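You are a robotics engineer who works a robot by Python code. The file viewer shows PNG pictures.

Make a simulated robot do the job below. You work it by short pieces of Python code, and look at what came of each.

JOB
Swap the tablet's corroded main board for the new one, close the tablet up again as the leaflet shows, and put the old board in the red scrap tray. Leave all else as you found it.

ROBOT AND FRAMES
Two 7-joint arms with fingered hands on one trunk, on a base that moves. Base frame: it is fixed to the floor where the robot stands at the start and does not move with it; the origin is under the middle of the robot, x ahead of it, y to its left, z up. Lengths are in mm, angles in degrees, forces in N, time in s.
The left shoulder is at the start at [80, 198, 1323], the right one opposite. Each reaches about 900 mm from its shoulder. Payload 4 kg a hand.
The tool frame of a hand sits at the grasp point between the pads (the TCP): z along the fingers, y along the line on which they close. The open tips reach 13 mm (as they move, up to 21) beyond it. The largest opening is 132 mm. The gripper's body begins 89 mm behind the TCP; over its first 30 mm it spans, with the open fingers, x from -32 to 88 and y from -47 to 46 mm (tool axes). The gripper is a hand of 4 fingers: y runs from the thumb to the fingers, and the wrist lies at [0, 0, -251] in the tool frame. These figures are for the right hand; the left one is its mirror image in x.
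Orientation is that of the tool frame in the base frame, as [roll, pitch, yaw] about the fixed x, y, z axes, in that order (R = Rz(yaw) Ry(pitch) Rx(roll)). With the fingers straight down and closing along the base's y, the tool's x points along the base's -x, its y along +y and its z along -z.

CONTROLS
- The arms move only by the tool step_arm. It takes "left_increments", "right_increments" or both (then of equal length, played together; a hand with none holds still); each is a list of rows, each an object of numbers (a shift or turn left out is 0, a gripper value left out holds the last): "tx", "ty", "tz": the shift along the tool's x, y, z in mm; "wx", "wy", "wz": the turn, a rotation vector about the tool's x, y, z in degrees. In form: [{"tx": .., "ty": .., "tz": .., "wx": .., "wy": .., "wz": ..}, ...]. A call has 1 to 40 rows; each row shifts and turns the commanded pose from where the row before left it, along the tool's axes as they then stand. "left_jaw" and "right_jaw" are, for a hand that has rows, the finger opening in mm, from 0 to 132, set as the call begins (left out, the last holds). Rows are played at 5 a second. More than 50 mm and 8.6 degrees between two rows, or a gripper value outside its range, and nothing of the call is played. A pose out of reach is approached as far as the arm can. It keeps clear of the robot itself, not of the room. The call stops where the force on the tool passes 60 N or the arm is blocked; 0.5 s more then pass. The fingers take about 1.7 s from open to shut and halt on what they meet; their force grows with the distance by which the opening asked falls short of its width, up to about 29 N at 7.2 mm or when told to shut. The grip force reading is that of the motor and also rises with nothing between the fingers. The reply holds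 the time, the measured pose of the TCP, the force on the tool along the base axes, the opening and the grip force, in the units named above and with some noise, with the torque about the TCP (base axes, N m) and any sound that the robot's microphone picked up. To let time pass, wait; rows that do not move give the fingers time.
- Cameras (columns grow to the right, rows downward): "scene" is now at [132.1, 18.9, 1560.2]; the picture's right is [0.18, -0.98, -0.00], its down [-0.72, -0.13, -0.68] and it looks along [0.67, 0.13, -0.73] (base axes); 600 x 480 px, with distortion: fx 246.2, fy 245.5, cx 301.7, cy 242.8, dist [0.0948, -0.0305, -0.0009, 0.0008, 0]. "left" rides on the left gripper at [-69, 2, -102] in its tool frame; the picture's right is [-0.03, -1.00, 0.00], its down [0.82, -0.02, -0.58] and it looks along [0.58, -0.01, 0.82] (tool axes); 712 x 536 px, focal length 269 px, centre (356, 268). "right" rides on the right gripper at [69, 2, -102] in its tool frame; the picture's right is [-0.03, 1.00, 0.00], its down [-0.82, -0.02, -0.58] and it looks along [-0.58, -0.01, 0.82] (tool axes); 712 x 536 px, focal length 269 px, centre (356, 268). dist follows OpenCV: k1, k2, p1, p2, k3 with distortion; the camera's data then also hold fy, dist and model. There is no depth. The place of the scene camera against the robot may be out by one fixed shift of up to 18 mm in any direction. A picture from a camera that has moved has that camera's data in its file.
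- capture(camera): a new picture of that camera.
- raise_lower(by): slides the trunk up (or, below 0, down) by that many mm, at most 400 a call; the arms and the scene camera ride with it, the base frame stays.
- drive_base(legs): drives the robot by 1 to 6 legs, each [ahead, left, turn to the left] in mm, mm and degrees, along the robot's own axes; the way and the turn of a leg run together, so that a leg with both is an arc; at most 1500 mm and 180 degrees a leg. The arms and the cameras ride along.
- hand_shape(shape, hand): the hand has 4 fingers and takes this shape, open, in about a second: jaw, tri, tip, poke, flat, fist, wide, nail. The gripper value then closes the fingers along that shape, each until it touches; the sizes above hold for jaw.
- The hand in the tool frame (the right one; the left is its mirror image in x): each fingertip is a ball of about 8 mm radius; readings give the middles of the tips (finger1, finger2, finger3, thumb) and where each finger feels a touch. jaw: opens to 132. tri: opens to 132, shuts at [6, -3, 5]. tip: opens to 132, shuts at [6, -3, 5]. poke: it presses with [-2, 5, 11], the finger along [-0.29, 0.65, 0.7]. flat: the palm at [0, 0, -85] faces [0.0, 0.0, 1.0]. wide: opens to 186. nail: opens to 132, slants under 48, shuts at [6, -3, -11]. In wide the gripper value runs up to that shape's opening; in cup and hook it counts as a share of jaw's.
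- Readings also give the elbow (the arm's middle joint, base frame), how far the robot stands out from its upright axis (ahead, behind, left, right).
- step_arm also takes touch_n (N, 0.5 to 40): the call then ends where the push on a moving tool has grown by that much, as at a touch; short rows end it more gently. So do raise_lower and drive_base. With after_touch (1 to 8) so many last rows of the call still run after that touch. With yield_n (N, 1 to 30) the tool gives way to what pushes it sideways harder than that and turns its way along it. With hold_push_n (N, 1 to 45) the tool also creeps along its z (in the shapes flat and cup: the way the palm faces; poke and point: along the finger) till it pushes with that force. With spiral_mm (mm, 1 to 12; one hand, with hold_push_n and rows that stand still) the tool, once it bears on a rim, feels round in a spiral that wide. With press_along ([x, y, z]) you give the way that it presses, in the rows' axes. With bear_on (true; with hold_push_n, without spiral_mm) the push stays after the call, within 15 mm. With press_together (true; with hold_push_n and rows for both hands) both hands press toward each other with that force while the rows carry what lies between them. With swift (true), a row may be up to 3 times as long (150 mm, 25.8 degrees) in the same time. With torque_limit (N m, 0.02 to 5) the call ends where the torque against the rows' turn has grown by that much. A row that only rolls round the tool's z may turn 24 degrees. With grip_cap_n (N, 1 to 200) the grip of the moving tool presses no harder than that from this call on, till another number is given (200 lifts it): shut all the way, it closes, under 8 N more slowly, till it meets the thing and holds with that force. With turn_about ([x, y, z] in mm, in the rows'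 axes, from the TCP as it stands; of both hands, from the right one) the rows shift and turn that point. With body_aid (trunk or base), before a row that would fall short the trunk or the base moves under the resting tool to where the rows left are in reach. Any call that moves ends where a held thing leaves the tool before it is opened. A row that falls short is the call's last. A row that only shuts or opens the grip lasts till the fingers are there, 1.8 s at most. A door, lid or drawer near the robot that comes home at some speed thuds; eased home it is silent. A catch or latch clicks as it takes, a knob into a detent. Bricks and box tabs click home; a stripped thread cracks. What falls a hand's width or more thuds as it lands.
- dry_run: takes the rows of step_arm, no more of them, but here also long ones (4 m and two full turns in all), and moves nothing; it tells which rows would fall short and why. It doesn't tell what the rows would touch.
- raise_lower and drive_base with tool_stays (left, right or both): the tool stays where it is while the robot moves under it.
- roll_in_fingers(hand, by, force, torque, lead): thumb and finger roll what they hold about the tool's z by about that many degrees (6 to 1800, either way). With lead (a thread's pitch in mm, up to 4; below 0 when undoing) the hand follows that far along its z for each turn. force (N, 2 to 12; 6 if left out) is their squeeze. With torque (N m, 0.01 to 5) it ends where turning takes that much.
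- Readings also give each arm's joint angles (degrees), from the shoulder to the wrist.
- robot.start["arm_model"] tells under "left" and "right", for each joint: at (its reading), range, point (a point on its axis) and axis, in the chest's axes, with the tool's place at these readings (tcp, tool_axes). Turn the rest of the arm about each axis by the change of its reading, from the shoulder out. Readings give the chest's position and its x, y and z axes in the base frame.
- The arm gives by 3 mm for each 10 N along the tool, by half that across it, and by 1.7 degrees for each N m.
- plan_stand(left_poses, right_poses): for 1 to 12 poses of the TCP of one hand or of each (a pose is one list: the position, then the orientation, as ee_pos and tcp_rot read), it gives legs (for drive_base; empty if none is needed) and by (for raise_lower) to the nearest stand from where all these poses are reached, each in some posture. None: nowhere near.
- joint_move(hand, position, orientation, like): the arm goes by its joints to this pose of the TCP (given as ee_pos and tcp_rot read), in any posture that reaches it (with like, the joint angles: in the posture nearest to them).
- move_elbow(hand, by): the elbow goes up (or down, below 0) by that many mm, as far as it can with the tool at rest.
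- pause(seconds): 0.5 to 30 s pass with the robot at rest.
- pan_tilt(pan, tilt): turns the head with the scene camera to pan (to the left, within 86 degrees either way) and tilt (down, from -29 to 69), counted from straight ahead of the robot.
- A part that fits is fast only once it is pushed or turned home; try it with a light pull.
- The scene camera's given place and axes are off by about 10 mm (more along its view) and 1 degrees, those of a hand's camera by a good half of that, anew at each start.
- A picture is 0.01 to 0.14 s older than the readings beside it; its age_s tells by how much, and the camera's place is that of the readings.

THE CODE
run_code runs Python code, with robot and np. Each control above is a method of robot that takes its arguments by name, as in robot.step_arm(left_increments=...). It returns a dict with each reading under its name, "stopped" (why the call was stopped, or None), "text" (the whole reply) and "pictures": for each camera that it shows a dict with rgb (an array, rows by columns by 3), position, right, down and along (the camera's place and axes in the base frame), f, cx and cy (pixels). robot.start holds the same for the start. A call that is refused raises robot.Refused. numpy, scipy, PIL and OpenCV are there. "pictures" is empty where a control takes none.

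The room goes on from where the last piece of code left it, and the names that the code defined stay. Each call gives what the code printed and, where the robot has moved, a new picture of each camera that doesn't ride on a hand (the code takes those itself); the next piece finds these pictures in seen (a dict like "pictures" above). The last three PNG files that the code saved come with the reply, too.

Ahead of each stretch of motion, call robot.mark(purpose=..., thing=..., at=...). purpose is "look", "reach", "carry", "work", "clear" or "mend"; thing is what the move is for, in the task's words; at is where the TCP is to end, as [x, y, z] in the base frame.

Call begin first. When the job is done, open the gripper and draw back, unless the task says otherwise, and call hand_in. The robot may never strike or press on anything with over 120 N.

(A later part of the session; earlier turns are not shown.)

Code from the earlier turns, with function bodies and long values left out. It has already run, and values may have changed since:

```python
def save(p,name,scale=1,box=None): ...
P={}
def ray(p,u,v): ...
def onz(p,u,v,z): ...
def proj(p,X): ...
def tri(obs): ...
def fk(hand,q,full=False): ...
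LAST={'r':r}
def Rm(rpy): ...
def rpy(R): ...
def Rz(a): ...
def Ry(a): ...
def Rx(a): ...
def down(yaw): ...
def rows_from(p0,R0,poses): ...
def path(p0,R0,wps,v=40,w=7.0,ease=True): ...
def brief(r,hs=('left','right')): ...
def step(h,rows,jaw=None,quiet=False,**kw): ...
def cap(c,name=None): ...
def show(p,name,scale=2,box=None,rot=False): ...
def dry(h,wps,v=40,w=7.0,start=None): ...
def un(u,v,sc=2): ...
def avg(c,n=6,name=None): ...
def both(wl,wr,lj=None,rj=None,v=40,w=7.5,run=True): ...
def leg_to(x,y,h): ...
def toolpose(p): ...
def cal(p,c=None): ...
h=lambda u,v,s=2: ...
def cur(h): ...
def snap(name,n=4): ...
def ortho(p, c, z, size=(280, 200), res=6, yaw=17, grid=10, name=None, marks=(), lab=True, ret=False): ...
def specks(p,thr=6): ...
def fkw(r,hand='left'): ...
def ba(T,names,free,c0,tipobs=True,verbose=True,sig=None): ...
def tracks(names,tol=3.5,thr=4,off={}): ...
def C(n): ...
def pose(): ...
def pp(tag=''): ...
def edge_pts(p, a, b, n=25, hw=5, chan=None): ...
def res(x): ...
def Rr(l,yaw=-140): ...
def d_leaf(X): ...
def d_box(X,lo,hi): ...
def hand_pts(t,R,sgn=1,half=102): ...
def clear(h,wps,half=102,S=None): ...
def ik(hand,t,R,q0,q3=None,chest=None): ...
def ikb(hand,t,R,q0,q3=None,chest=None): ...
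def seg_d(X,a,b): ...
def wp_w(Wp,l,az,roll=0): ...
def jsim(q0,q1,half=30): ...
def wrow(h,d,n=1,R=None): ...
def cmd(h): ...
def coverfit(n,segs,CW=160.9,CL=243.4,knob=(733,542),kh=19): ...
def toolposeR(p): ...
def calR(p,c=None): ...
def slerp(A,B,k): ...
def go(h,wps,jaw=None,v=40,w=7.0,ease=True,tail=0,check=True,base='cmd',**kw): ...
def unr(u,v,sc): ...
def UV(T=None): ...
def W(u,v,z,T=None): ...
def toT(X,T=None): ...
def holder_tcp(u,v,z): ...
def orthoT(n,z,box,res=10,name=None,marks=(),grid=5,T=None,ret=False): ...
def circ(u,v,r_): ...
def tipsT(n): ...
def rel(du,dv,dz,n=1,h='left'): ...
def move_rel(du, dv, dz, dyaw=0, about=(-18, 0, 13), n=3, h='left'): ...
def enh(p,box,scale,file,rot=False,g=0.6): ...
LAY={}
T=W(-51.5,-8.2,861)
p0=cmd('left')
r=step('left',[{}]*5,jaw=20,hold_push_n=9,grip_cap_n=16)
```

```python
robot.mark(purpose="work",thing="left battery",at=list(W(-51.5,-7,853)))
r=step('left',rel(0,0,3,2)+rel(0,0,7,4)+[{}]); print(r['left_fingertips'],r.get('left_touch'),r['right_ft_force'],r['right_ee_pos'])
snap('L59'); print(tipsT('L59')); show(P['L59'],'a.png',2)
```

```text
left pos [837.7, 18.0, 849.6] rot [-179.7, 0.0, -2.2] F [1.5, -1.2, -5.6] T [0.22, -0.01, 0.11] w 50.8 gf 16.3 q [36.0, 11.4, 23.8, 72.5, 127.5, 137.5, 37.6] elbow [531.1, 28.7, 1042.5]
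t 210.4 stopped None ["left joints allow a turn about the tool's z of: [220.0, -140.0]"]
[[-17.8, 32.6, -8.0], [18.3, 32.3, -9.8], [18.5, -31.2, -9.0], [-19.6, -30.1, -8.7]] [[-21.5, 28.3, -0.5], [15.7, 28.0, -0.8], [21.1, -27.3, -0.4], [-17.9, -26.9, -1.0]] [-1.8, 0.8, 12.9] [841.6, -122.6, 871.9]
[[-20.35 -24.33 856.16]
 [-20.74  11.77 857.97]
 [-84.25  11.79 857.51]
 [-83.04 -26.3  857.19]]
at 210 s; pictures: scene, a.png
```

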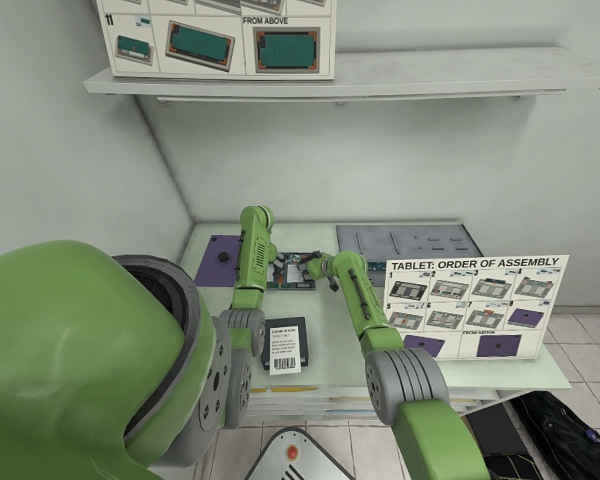

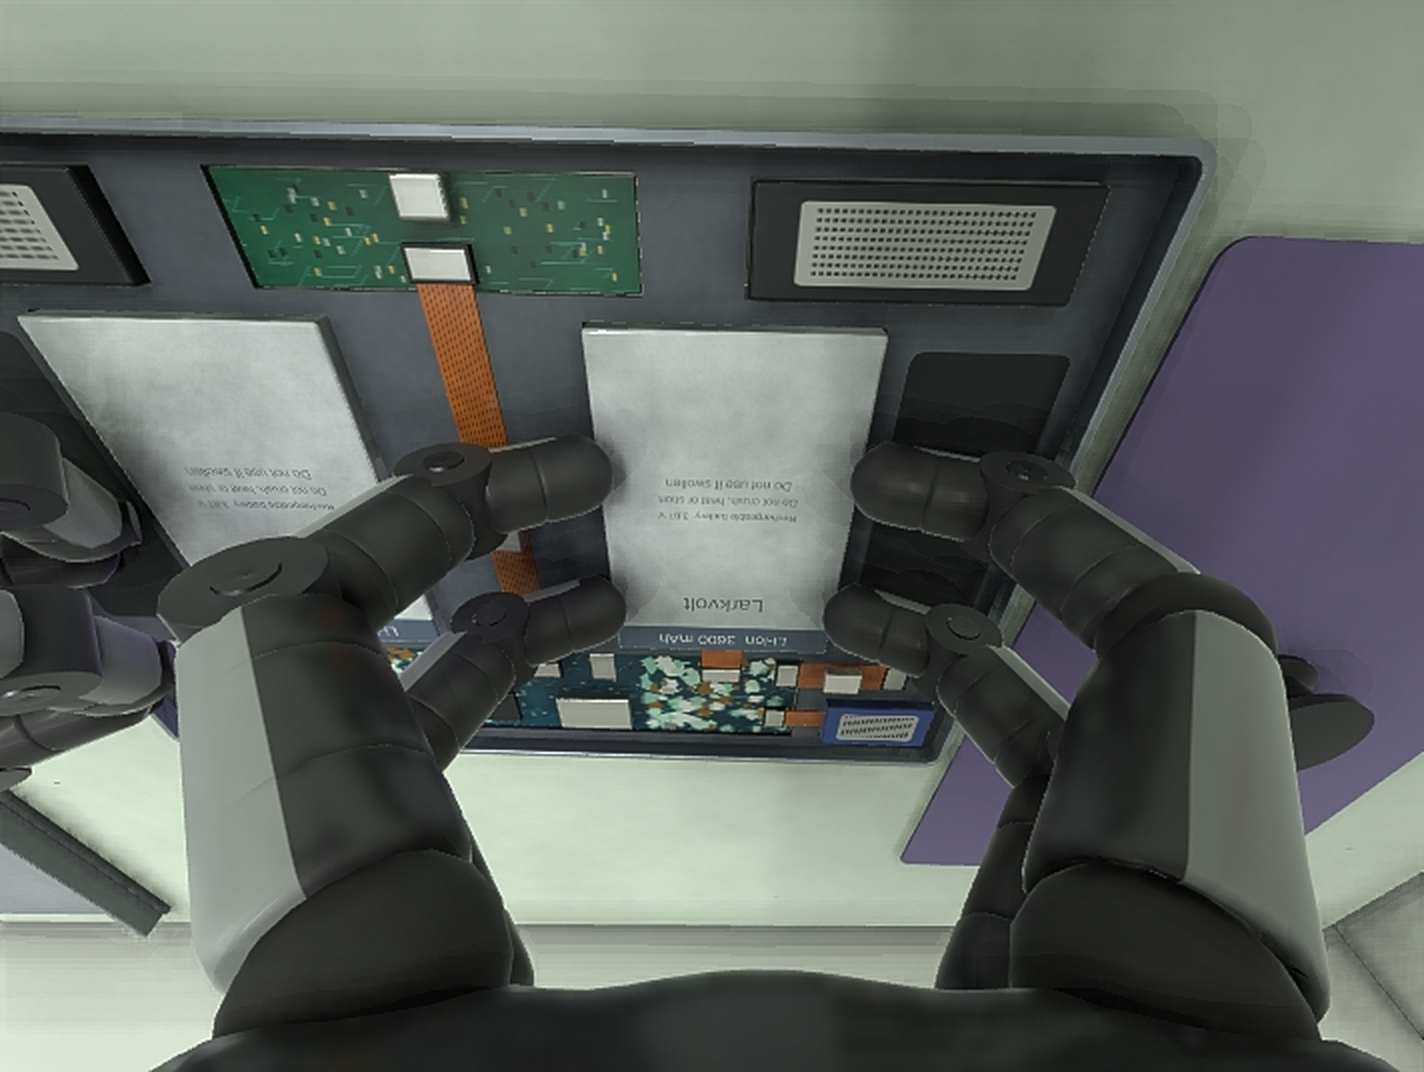

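```python
robot.mark(purpose="work",thing="left battery",at=list(W(-51.5,-7,852)))
r=step('left',[{}]+[dict(wx=-0.8)]*4+[{}],jaw=20,grip_cap_n=24,turn_about=[0,-28,0]); print(r['left_fingertips'],r.get('left_touch'),r['right_ft_force'],r['right_ee_pos'])
snap('L60'); print(tipsT('L60')); show(P['L60'],'a.png',2)
```

```text
left pos [837.2, 19.0, 854.0] rot [176.8, -0.1, -2.1] F [-0.2, -0.3, 0.1] T [-0.01, -0.02, -0.03] w 51.3 gf 24.1 q [37.8, 11.7, 24.0, 72.6, 130.5, 138.5, 36.1] elbow [535.7, 32.4, 1045.3]
t 212.0 stopped None ["left joints allow a turn about the tool's z of: [220.0, -140.0]", 'heard: pop']
[[-18.9, 31.7, -7.9], [17.4, 32.4, -7.8], [18.5, -31.2, -9.0], [-19.6, -30.1, -8.7]] [[-17.7, 29.1, -0.1], [15.4, 28.8, 0.1], [20.3, -26.6, -1.3], [-20.0, -27.0, -1.5]] [-1.4, 1.1, 10.8] [841.6, -122.6, 871.4]
[[-21.17 -26.34 863.58]
 [-20.56   9.96 863.49]
 [-84.14  10.88 861.16]
 [-82.91 -27.22 860.95]]
at 212 s; pictures: scene, a.png
```

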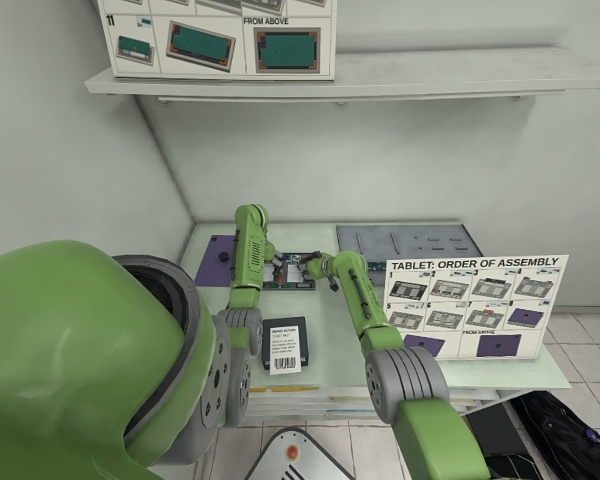

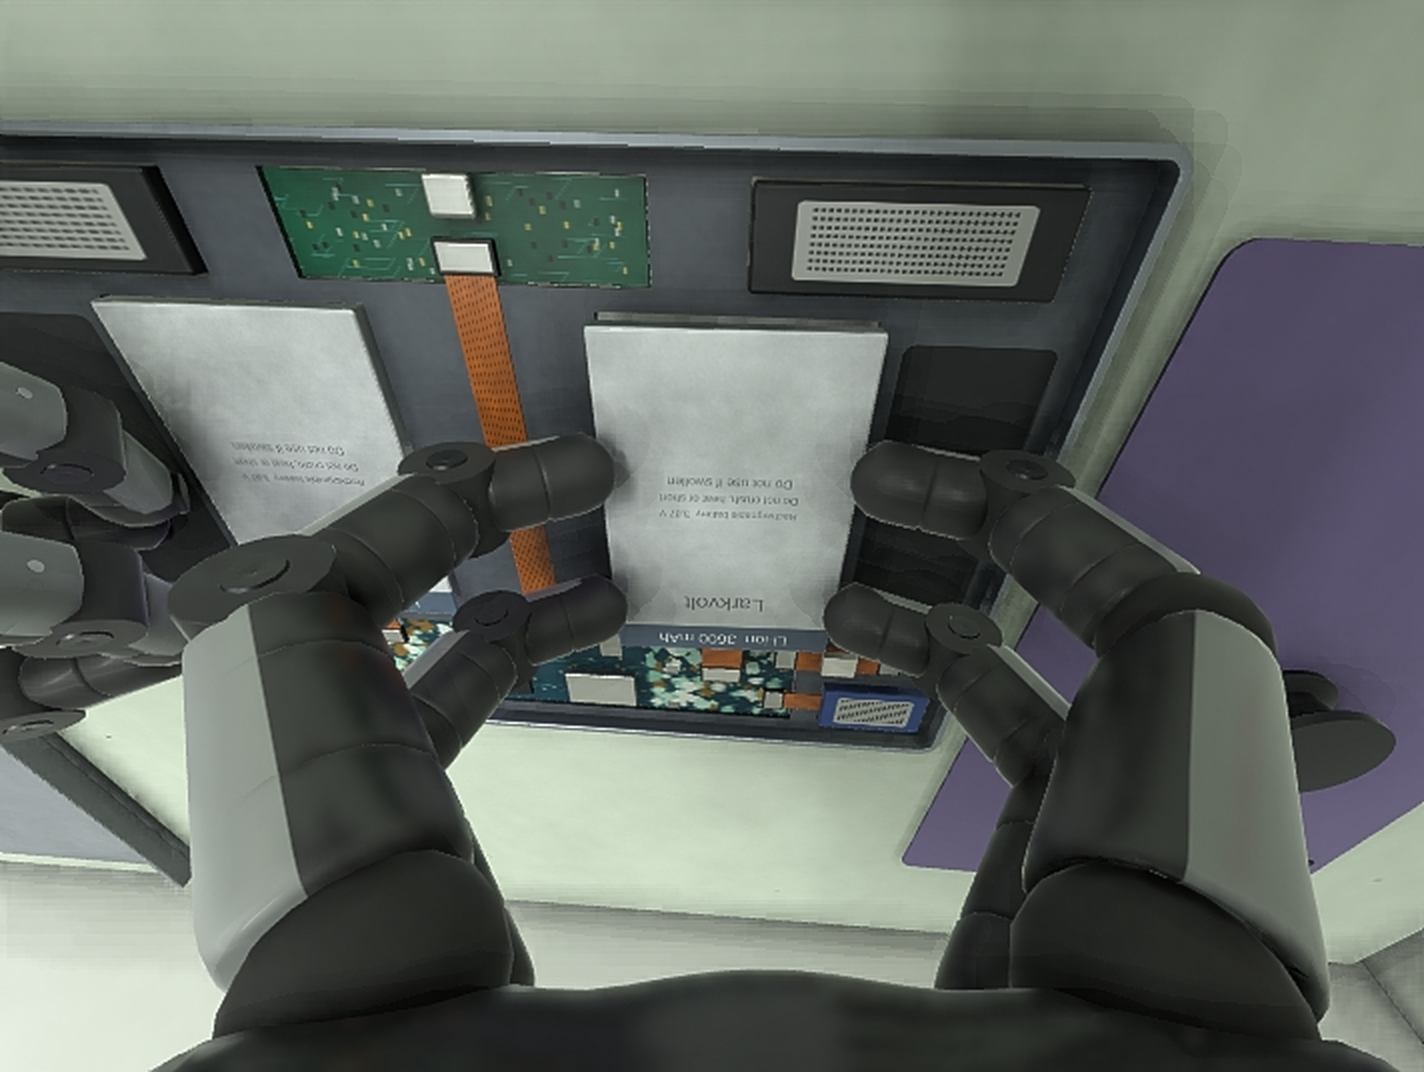

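```python
P['batL_held']=P['L60']
robot.mark(purpose="carry",thing="left battery",at=[697,126,843])
p0=cmd('left'); print(p0)
r=go('left',[(p0+[-3,2,10],None),((770,70,870),down(-2.25)),((703,123,856),None),((697,126,849),None)],v=32)
print(r['left_fingertips'],r.get('left_touch'))
snap('L61',3); show(P['L61'],'a.png',2)
if not r['stopped']:
    r=step('left',rel(0,0,-9,4),touch_n=2); print(r['left_fingertips'],r.get('left_touch'))
```

```text
[837.65  17.96 853.37]
left pos [697.8, 127.8, 848.9] rot [179.8, -0.3, -2.2] F [0.3, 0.1, -1.1] T [0.03, 0.03, 0.0] w 51.3 gf 23.9 q [54.3, -18.1, 37.7, 92.6, 121.5, 146.1, 12.7] elbow [408.7, 40.7, 1020.1]
t 213.9 stopped None ["left joints allow a turn about the tool's z of: [200.0, -170.0]"]
[[-18.9, 31.7, -7.9], [17.4, 32.4, -7.8], [18.5, -31.2, -9.0], [-19.6, -30.1, -8.7]] [[-18.3, 30.0, -0.5], [16.0, 28.5, 0.1], [21.2, -27.1, -1.2], [-20.0, -27.2, -1.7]]
left pos [697.2, 125.9, 843.9] rot [180.0, -0.1, -2.3] F [-0.7, -0.1, -0.4] T [0.04, 0.01, -0.02] w 51.1 gf 23.9 q [54.1, -17.6, 36.6, 92.6, 122.2, 145.1, 13.7] elbow [410.9, 42.2, 1018.1]
t 215.2 stopped stopped in row 4 (left hand): the force on the tool changed by as much as was asked; the commanded pose now lies on the row's line, as far along as the tool got ["left joints allow a turn about the tool's z of: [200.0, -170.0]", "stopped in row 4 (left hand): the force on the tool changed by as much as was asked; the commanded pose now lies on the row's line, as far along as the tool got"]
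[[-17.8, 32.3, -9.4], [17.8, 31.6, -8.8], [18.5, -31.2, -9.0], [-17.5, -32.2, -8.0]] [[-15.2, 28.2, 0.2], [19.6, 27.9, -0.8], [18.3, -27.9, -0.8], [-15.0, -28.6, -0.2]]
at 215 s; pictures: scene, a.png
```

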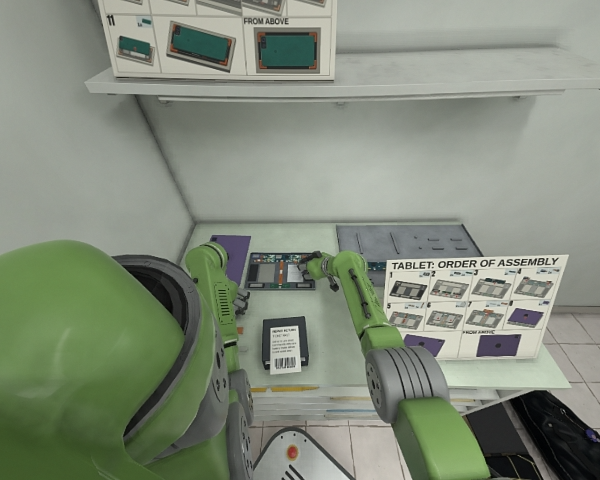

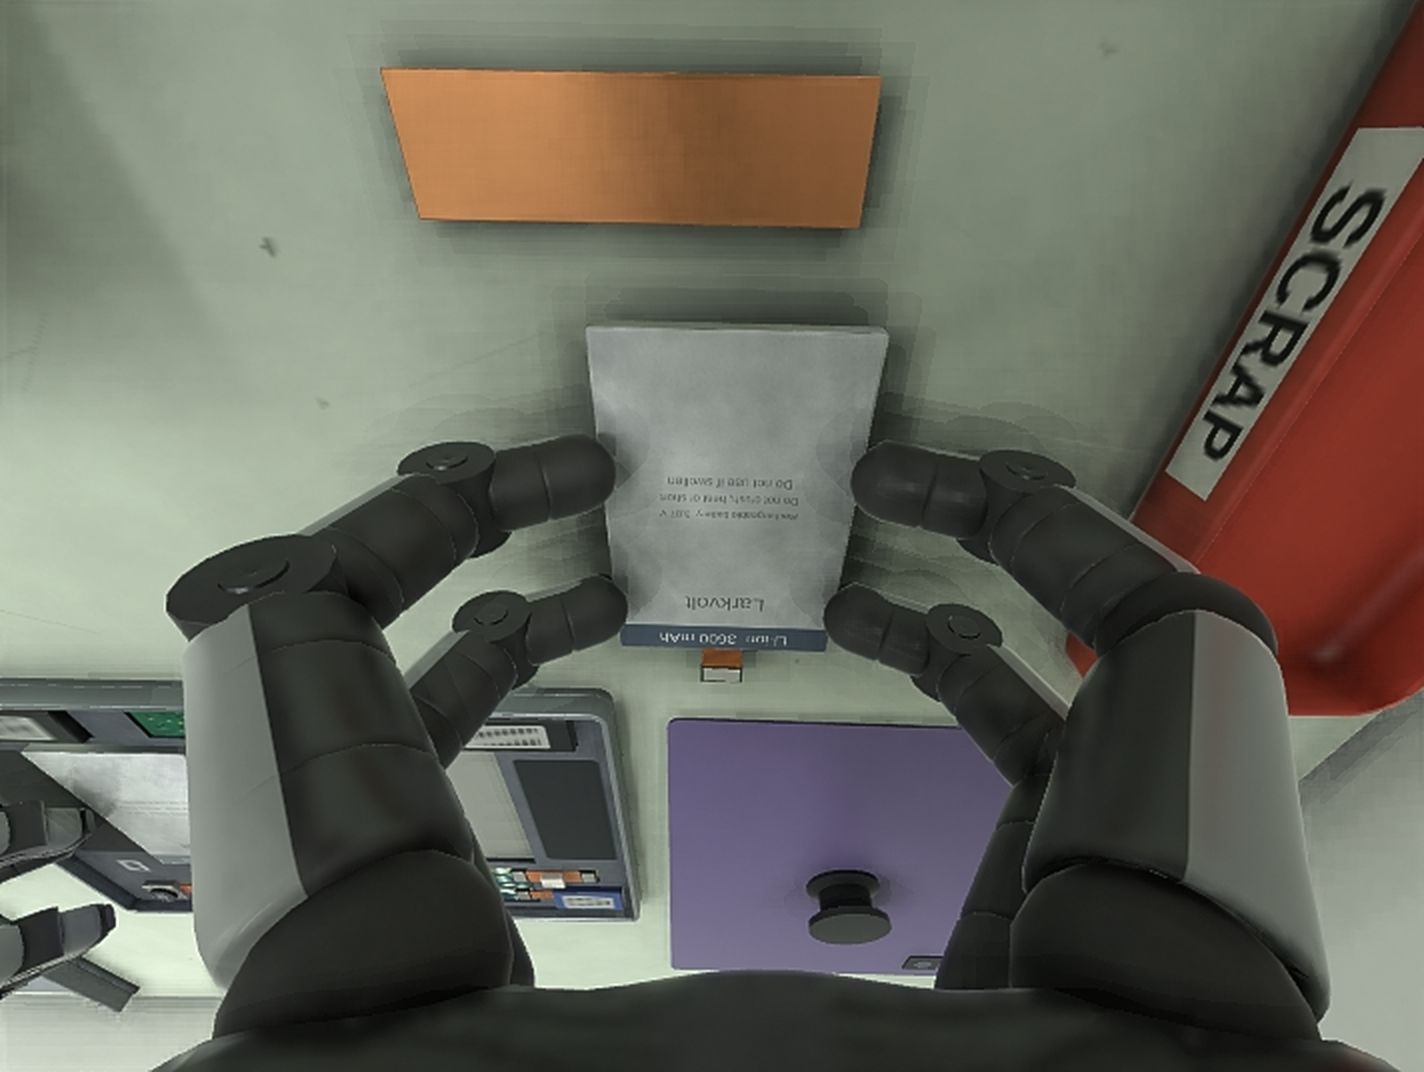

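```python
LAY['batL']=(cmd('left'),cur('left')[1])
robot.mark(purpose="clear",thing="left battery",at=[697,122,862])
r=step('left',rel(0,0,1.5,1)+rel(0,0,3,1)+rel(2,0,10,1),jaw=55,grip_cap_n=200)
snap('L62',3); show(P['L62'],'a.png',2)
PARK=np.array([722,-168,962.])
wr=[((832,-126,888),None),((775,-140,930),None),(PARK,None)]
print(clear('right',wr,half=45,S=np.array([135,-279,1324.])))
print(dry('right',wr))
q=C('L61')
for px in [(1167,465),(1356,127),(1068,640),(1415,0)]:
    print([toT(onz(q,(px[0]/2,px[1]/2),z)).round(0) if 0 else onz(q,(px[0]/2,px[1]/2),z).round(0) for z in (850,860,870)])
```

```text
left pos [697.2, 123.9, 859.2] rot [-179.9, -0.2, -2.3] F [0.4, -0.7, 0.3] T [0.0, 0.0, -0.04] w 54.5 gf 0.1 q [53.8, -19.1, 40.6, 92.1, 118.7, 149.4, 10.5] elbow [412.9, 43.3, 1021.6]
t 216.3 stopped None ["left joints allow a turn about the tool's z of: [200.0, -170.0]"]
[[ 17.   6.  -2.   8.  22.  20.]
 [107.  90.  64.  52.  55.  53.]
 [ 53.  73.  85.  91.  98. 104.]]
(6, 'every row is in reach')
Traceback (most recent call last):
  File "code111", line 11, in <module>
    print([toT(onz(q,(px[0]/2,px[1]/2),z)).round(0) if 0 else onz(q,(px[0]/2,px[1]/2),z).round(0) for z in (850,860,870)])
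                                                              ~~~^^^^^^^^^^^^^^^^^^^^^^^
TypeError: onz() missing 1 required positional argument: 'z'
at 216 s; pictures: scene, a.png
```

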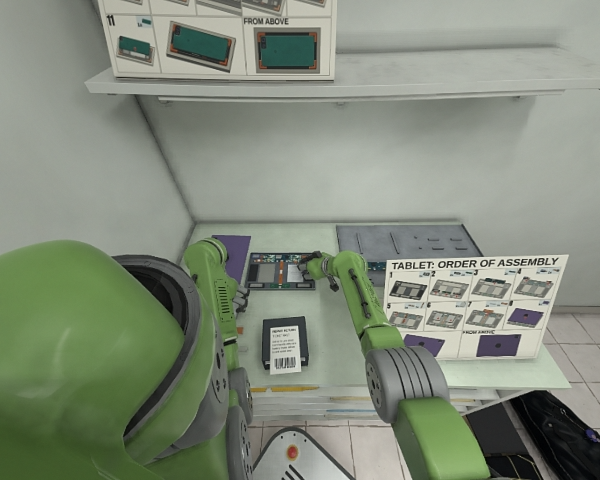

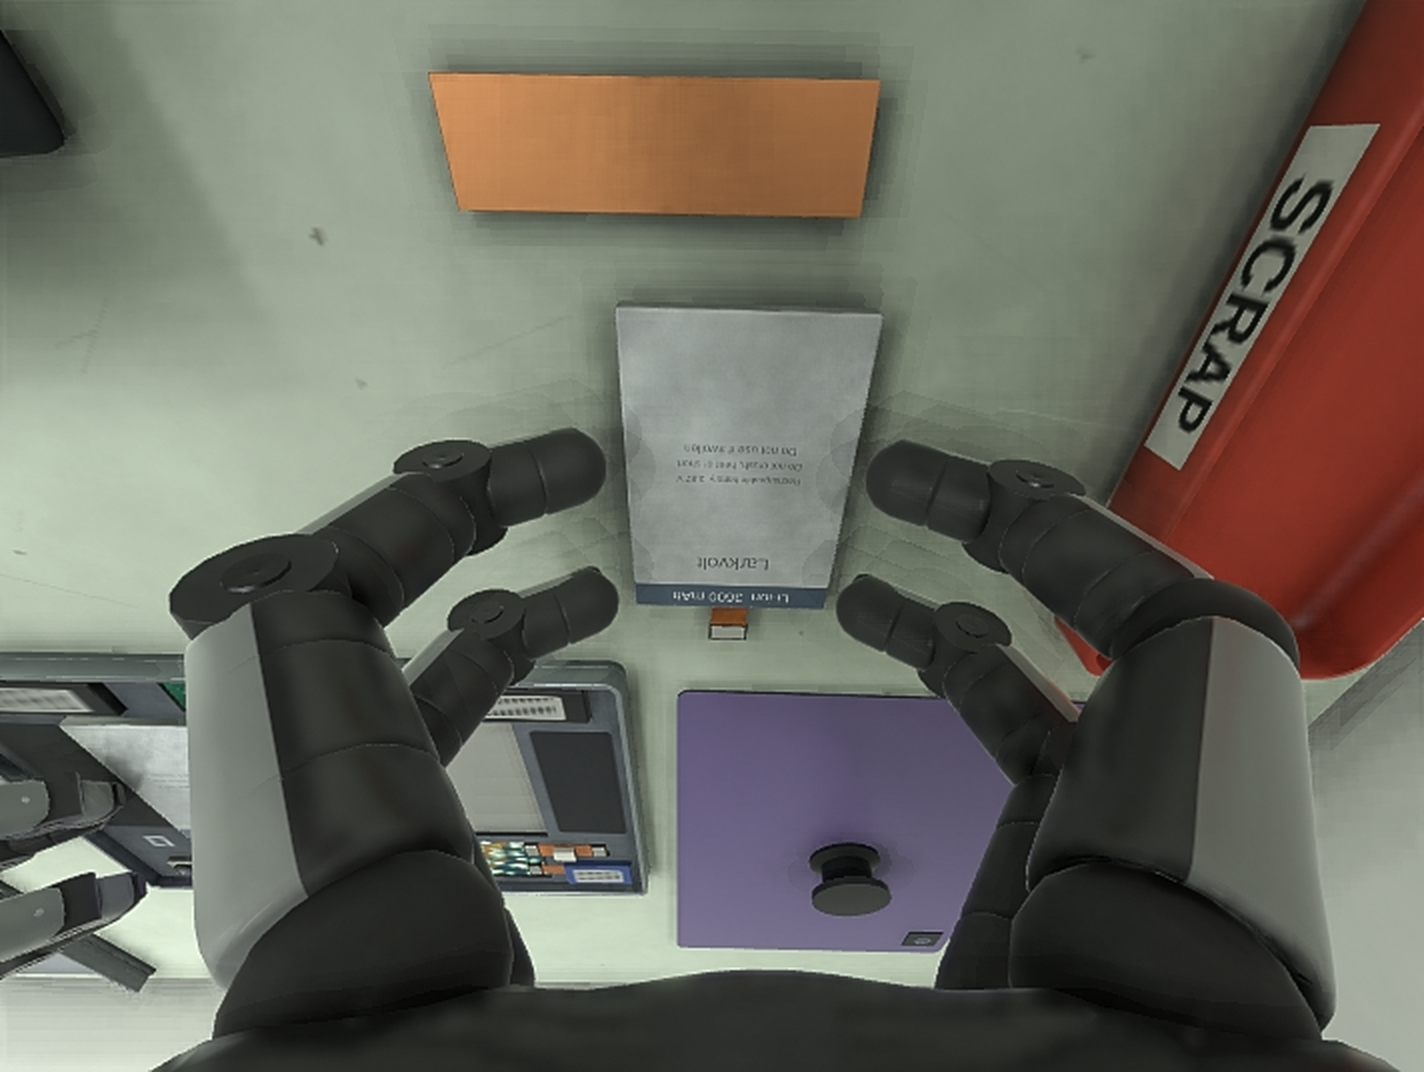

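```python
SR=np.array([135,-279,1324.])
for wr in [[((832,-116,886),None),((775,-108,918),None),((700,-150,962),None)],
           [((828,-116,884),None),((770,-112,912),None),((695,-160,955),None)],
           [((828,-116,884),None),((770,-112,912),None),((690,-165,975),None)]]:
    print(clear('right',wr,half=45,S=SR)); print(dry('right',wr))
q=C('L61'); q2=C('L62')
for a,b in [((1167,465),(1143,447)),((1356,127),(1312,126)),((1205,498),(1180,469))]:
    try: print(tri([q,q2],[(a[0]/2-.25,a[1]/2-.25),(b[0]/2-.25,b[1]/2-.25)]))
    except Exception as e: print(e)
```

```text
[[ 23.  24.  25.  33.  42.  48.  45.]
 [104.  89.  60.  38.  34.  31.  31.]
 [ 57.  78.  93. 106. 111. 116. 119.]]
(7, 'every row is in reach')
[[ 23.  22.  22.  30.  39.  41.  38.]
 [101.  84.  53.  29.  27.  25.  28.]
 [ 57.  75.  87. 100. 103. 108. 112.]]
(7, 'every row is in reach')
[[ 24.  21.  24.  34.  47.  44.  39.]
 [100.  81.  47.  28.  32.  35.  45.]
 [ 58.  77.  89. 104. 112. 122. 129.]]
(7, 'every row is in reach')
tri() takes 1 positional argument but 2 were given
tri() takes 1 positional argument but 2 were given
tri() takes 1 positional argument but 2 were given
at 216 s; pictures: scene
```

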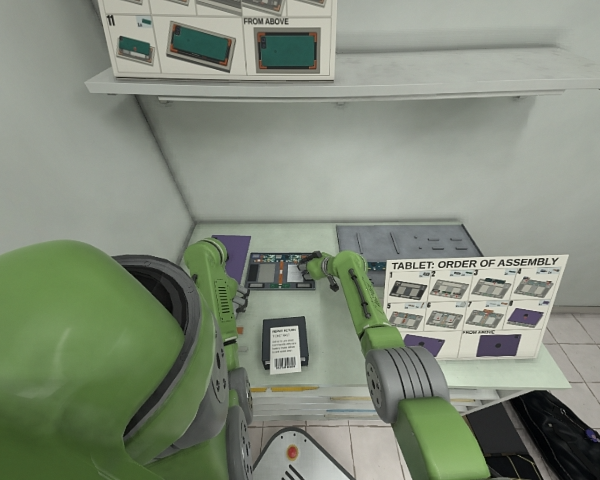

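```python
def go2(wl,wr,lj=None,rj=None,vl=40,vr=40,w=7.5,dl=0,dr=0,tail=0,pre_r=[],pre_l=[],run=True,**kw):
    out={}
    for h_,wp,v,d in (('left',wl,vl,dl),('right',wr,vr,dr)):
        p0=cmd(h_); R0=cur(h_)[1]
        out[h_]=[{}]*d+rows_from(p0,R0,path(p0,R0,wp,v,w))
    n=max(map(len,out.values()))+tail
    for k in out: out[k]=out[k]+[{}]*(n-len(out[k]))
    t=robot.dry_run(left_increments=out['left'],right_increments=out['right'])['text']
    if 'every row is in reach' not in t: raise RuntimeError('NOT MOVED: '+t)
    if not run: print(n,t); return
    if lj is not None: kw['left_jaw']=lj
    if rj is not None: kw['right_jaw']=rj
    r=robot.step_arm(left_increments=out['left'],right_increments=out['right'],**kw); LAST['r']=r; brief(r); return r
for a,b in [((1167,465),(1143,447)),((1356,127),(1312,126)),((1205,498),(1180,469))]:
    print(tri([(q,a[0]/2-.25,a[1]/2-.25),(q2,b[0]/2-.25,b[1]/2-.25)]))
T=W(51.5,-8.2,861); PARK=np.array([690,-165,975.])
robot.mark(purpose="reach",thing="right battery",at=list(W(51.5,-8.2,847)))
pr=cmd('right'); pl=cmd('left'); print(pr)
r=go2([(pl+[8,-14,12],None),((785,20,880),None),(T+[-6,10,6],None),(T,down(-2.25))],[(pr+[0,0,9],None),((828,-116,888),None),((770,-112,912),None),(PARK,None)],vl=40,vr=38,dl=2,tail=1)
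snap('L63'); print(tipsT('L63')); show(P['L63'],'a.png',2)
orthoT('L63',848.5,(-30,125,-65,80),8,'c.png',grid=10)
```

```text
(array([686.48, 226.76, 840.01]), [0.4, 0.4])
(array([624.55, 226.41, 841.78]), [0.5, 0.5])
(array([680.45, 216.08, 863.15]), [0.3, 0.3])
[ 838.7  -121.74  862.51]
left pos [832.6, -87.8, 860.1] rot [-179.8, 0.2, -2.2] F [-0.6, 0.1, -0.3] T [0.01, -0.01, 0.0] w 55.0 gf 0.1 q [23.1, 15.1, 20.9, 72.0, 127.1, 138.3, 49.7] elbow [540.5, -8.7, 1054.4]
right pos [689.4, -166.5, 978.7] rot [-179.7, 44.8, -139.5] F [-0.8, -0.3, -0.2] T [0.0, 0.03, 0.01] w 0.2 gf 5.7 q [-37.8, -6.6, 52.2, 67.5, 55.4, -92.5, -100.3] elbow [258.6, -279.4, 1071.8]
t 219.6 stopped None ["left joints allow a turn about the tool's z of: [230.0, -120.0]", "right joints allow a turn about the tool's z of: [280.0, -70.0]"]
[[ 87.73 -25.09 864.85]
 [ 87.11  10.61 864.51]
 [ 16.41  10.77 864.6 ]
 [ 17.93 -25.43 865.84]]
at 220 s; pictures: scene, a.png, c.png
```

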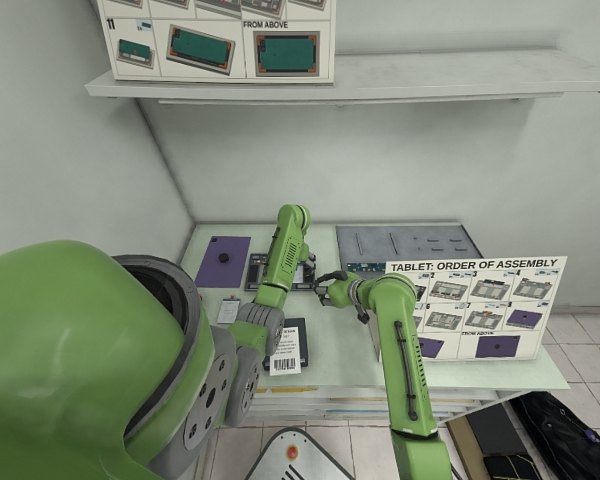

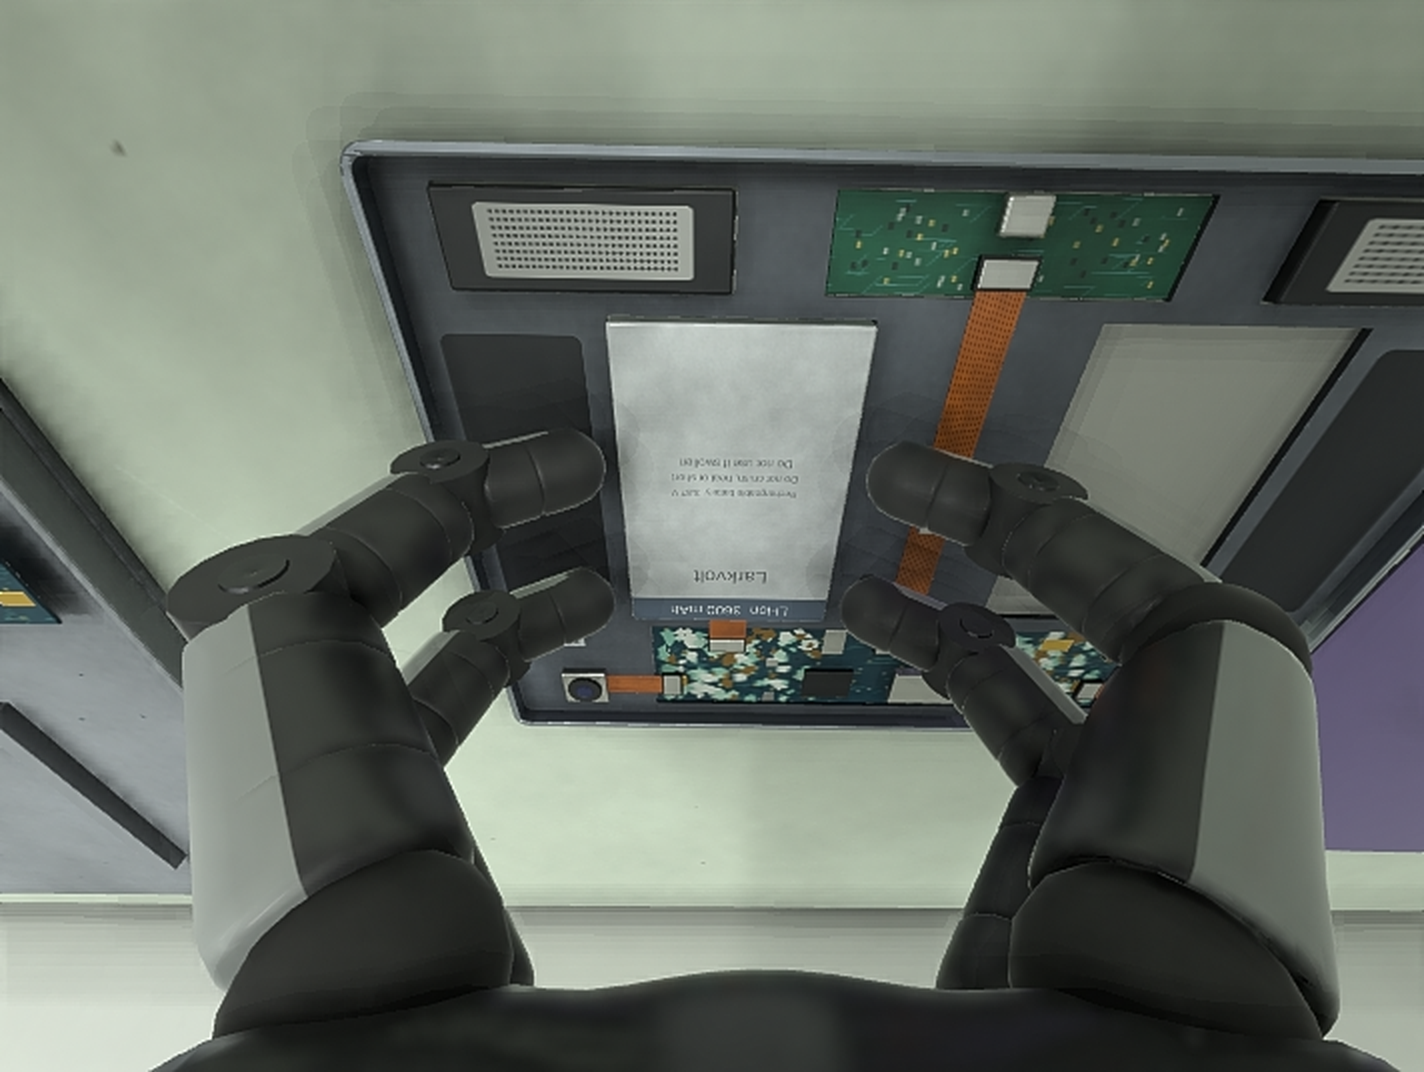

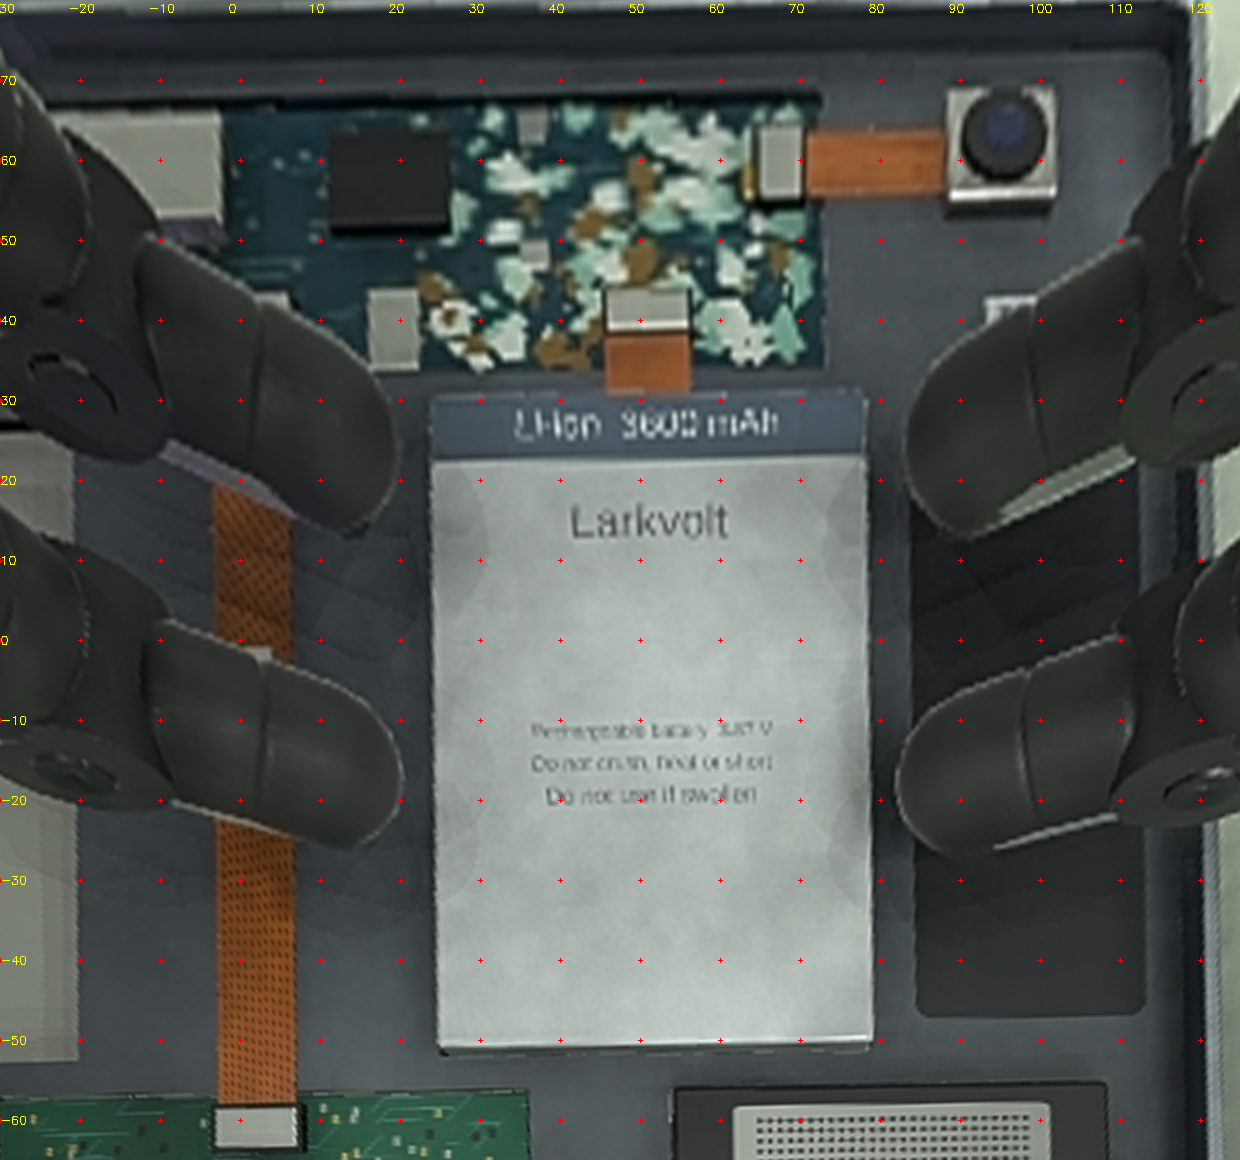

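```python
P['batR_ref']=P['L63']
r=step('left',rel(-0.7,-2,-9,2))
r=step('left',[{}]*5,hold_push_n=9); print(r['left_fingertips'],r.get('left_touch'))
r=step('left',[{}]*5,jaw=20,hold_push_n=9,grip_cap_n=22); print(r['left_fingertips'],r.get('left_touch'))
snap('L64'); print(tipsT('L64'))
if r.get('left_touch') and all(x is not None for x in r['left_touch']):
    robot.mark(purpose="work",thing="right battery",at=list(W(51.5,-8.2,850)))
    r=step('left',[dict(wx=-0.9)]*6+[{}],hold_push_n=4,turn_about=[0,-28,0]); print(r['left_fingertips'],r.get('left_touch'))
snap('L65'); print(tipsT('L65')); show(P['L65'],'a.png',2)
```

```text
left pos [831.5, -86.3, 851.2] rot [-179.8, 0.2, -2.2] F [-0.4, 0.1, 0.1] T [0.04, 0.03, -0.02] w 55.0 gf 0.1 q [23.3, 14.8, 19.9, 72.3, 128.4, 136.5, 50.9] elbow [534.5, -10.9, 1049.5]
t 220.3 stopped None ["left joints allow a turn about the tool's z of: [230.0, -120.0]"]
left pos [830.8, -86.8, 847.5] rot [-179.8, -0.3, -2.3] F [-0.7, 0.8, 9.3] T [0.02, -0.01, -0.04] w 54.6 gf 0.0 q [23.2, 15.1, 18.9, 72.3, 129.6, 134.6, 52.2] elbow [536.1, -13.3, 1047.9]
t 221.7 stopped None ["left joints allow a turn about the tool's z of: [230.0, -120.0]"]
[[-18.8, 34.9, -6.7], [17.6, 34.5, -5.7], [17.8, -36.2, -5.5], [-19.0, -35.0, -6.0]] [[-20.1, 32.1, 1.8], [17.1, 33.5, 1.4], [17.1, -32.7, 3.2], [-13.9, -32.8, 3.0]]
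left pos [831.4, -86.2, 845.8] rot [-179.7, 0.1, -2.2] F [1.2, -1.8, 8.0] T [0.04, 0.05, 0.03] w 49.9 gf 11.6 q [23.2, 15.2, 18.7, 72.0, 129.7, 134.4, 52.4] elbow [536.1, -13.3, 1047.9]
t 223.2 stopped None ["left joints allow a turn about the tool's z of: [230.0, -120.0]"]
[[-17.7, 31.5, -10.5], [17.9, 31.4, -10.2], [19.2, -31.8, -9.2], [-19.5, -31.9, -8.4]] [[-21.4, 29.3, -1.7], [16.3, 28.1, -2.2], [21.5, -28.2, -1.2], [-20.8, -26.8, -2.4]]
[[ 82.63 -26.6  856.14]
 [ 82.49   9.   855.75]
 [ 19.29  10.23 854.98]
 [ 19.23 -28.48 854.29]]
left pos [830.5, -84.9, 845.7] rot [176.0, 0.2, -2.2] F [-0.2, -0.4, 3.5] T [0.79, -0.07, 0.29] w 45.1 gf 22.4 q [25.6, 14.6, 18.4, 73.3, 134.5, 133.9, 51.6] elbow [531.2, -3.6, 1047.8]
t 224.8 stopped None ["left joints allow a turn about the tool's z of: [230.0, -120.0]"]
[[-16.9, 32.7, -7.6], [17.5, 33.7, -8.3], [18.4, -30.1, -10.8], [-17.9, -29.6, -10.1]] [[-21.5, 30.7, 0.7], [15.7, 29.7, -0.4], [20.8, -25.7, -3.6], [-16.5, -26.1, -3.1]]
[[ 81.83 -27.39 855.02]
 [ 82.71   7.01 855.66]
 [ 18.89   7.78 853.68]
 [ 19.51 -28.52 853.15]]
at 225 s; pictures: scene, a.png
```

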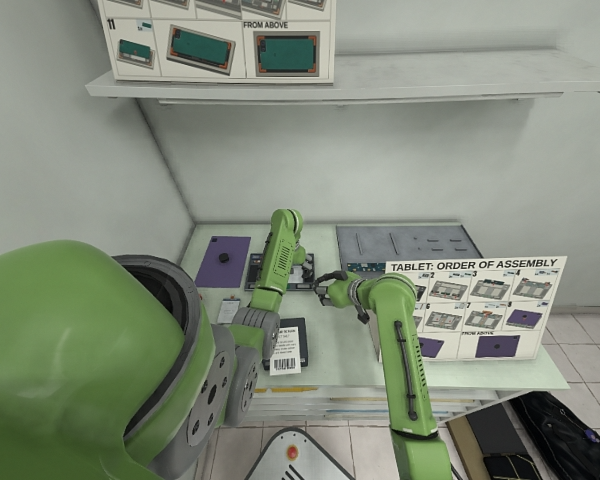

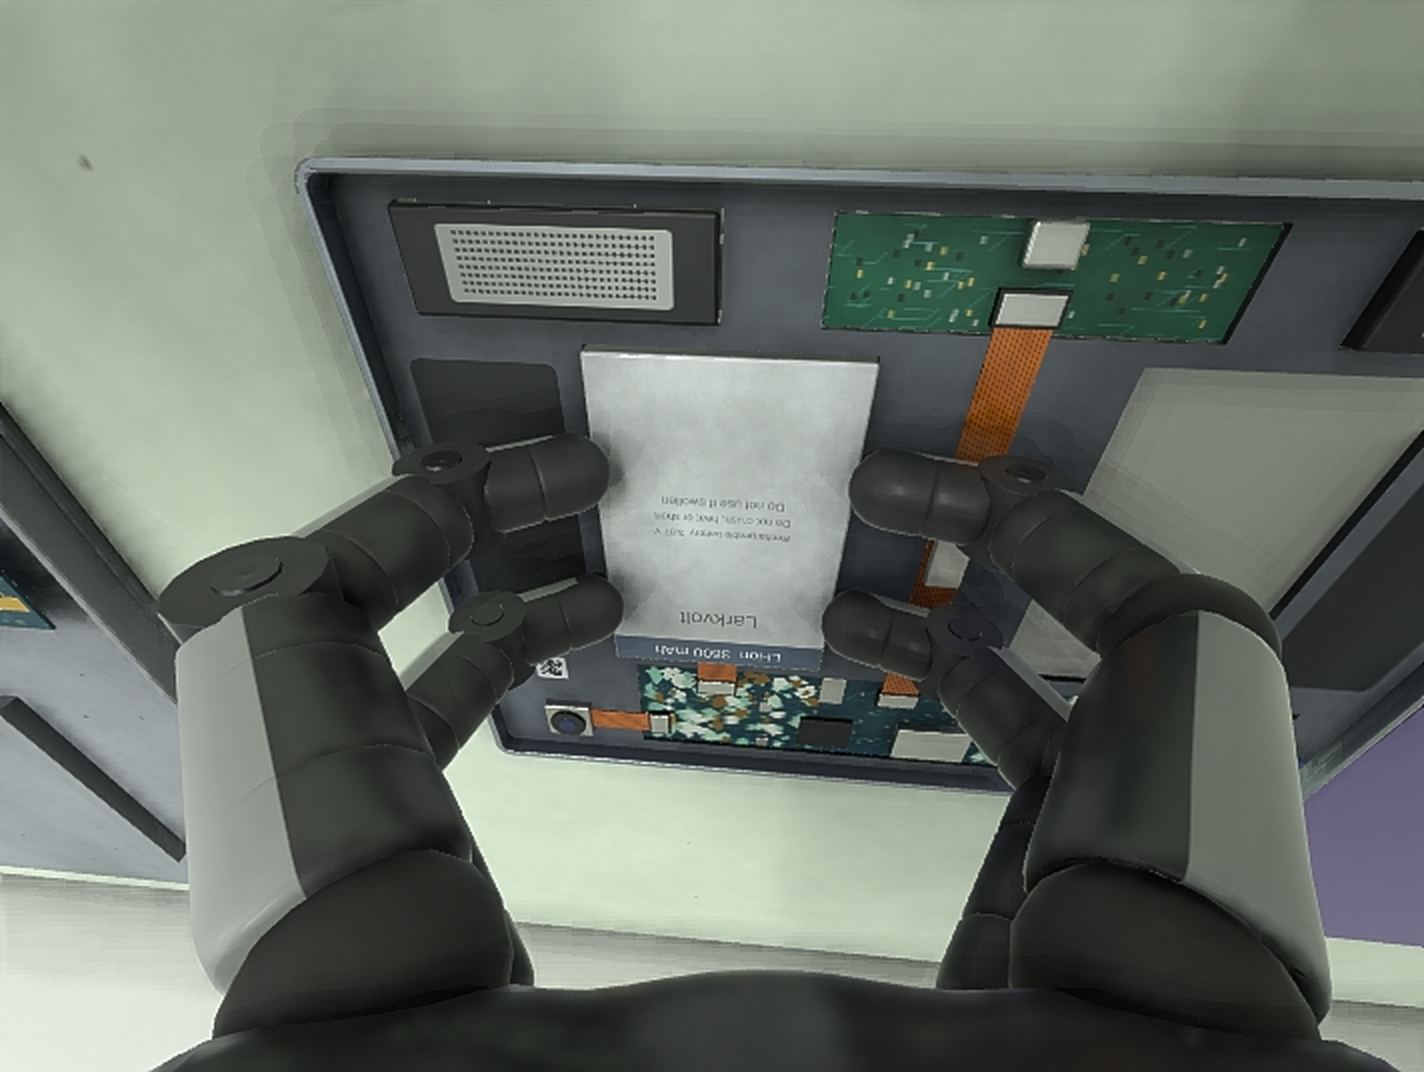

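```python
avg('right',4,'R65'); show(P['R65'],'a.png',2); show(P['L64'],'b.png',2)
def on_tool_x(name,px,x,hand='left'):
    p=P[name]; 
    if hand=='left':
        q=C(name); t,R=toolpose(p)
    else:
        q=p; t,R=cur('right')
    o,d=ray(q,px[0]/2-.25,px[1]/2-.25); o=R.T@(o-t); d=R.T@d; return o+d*(x-o[0])/d[0]
for px,x in [((443,462),-27),((250,578),-29),((1022,472),-27)]: print(on_tool_x('L65',px,x))
```

```text
[-27.    50.29 -20.11]
[-29.    58.4  -53.52]
[-27.   -49.72 -17.87]
at 225 s; pictures: a.png, b.png
```

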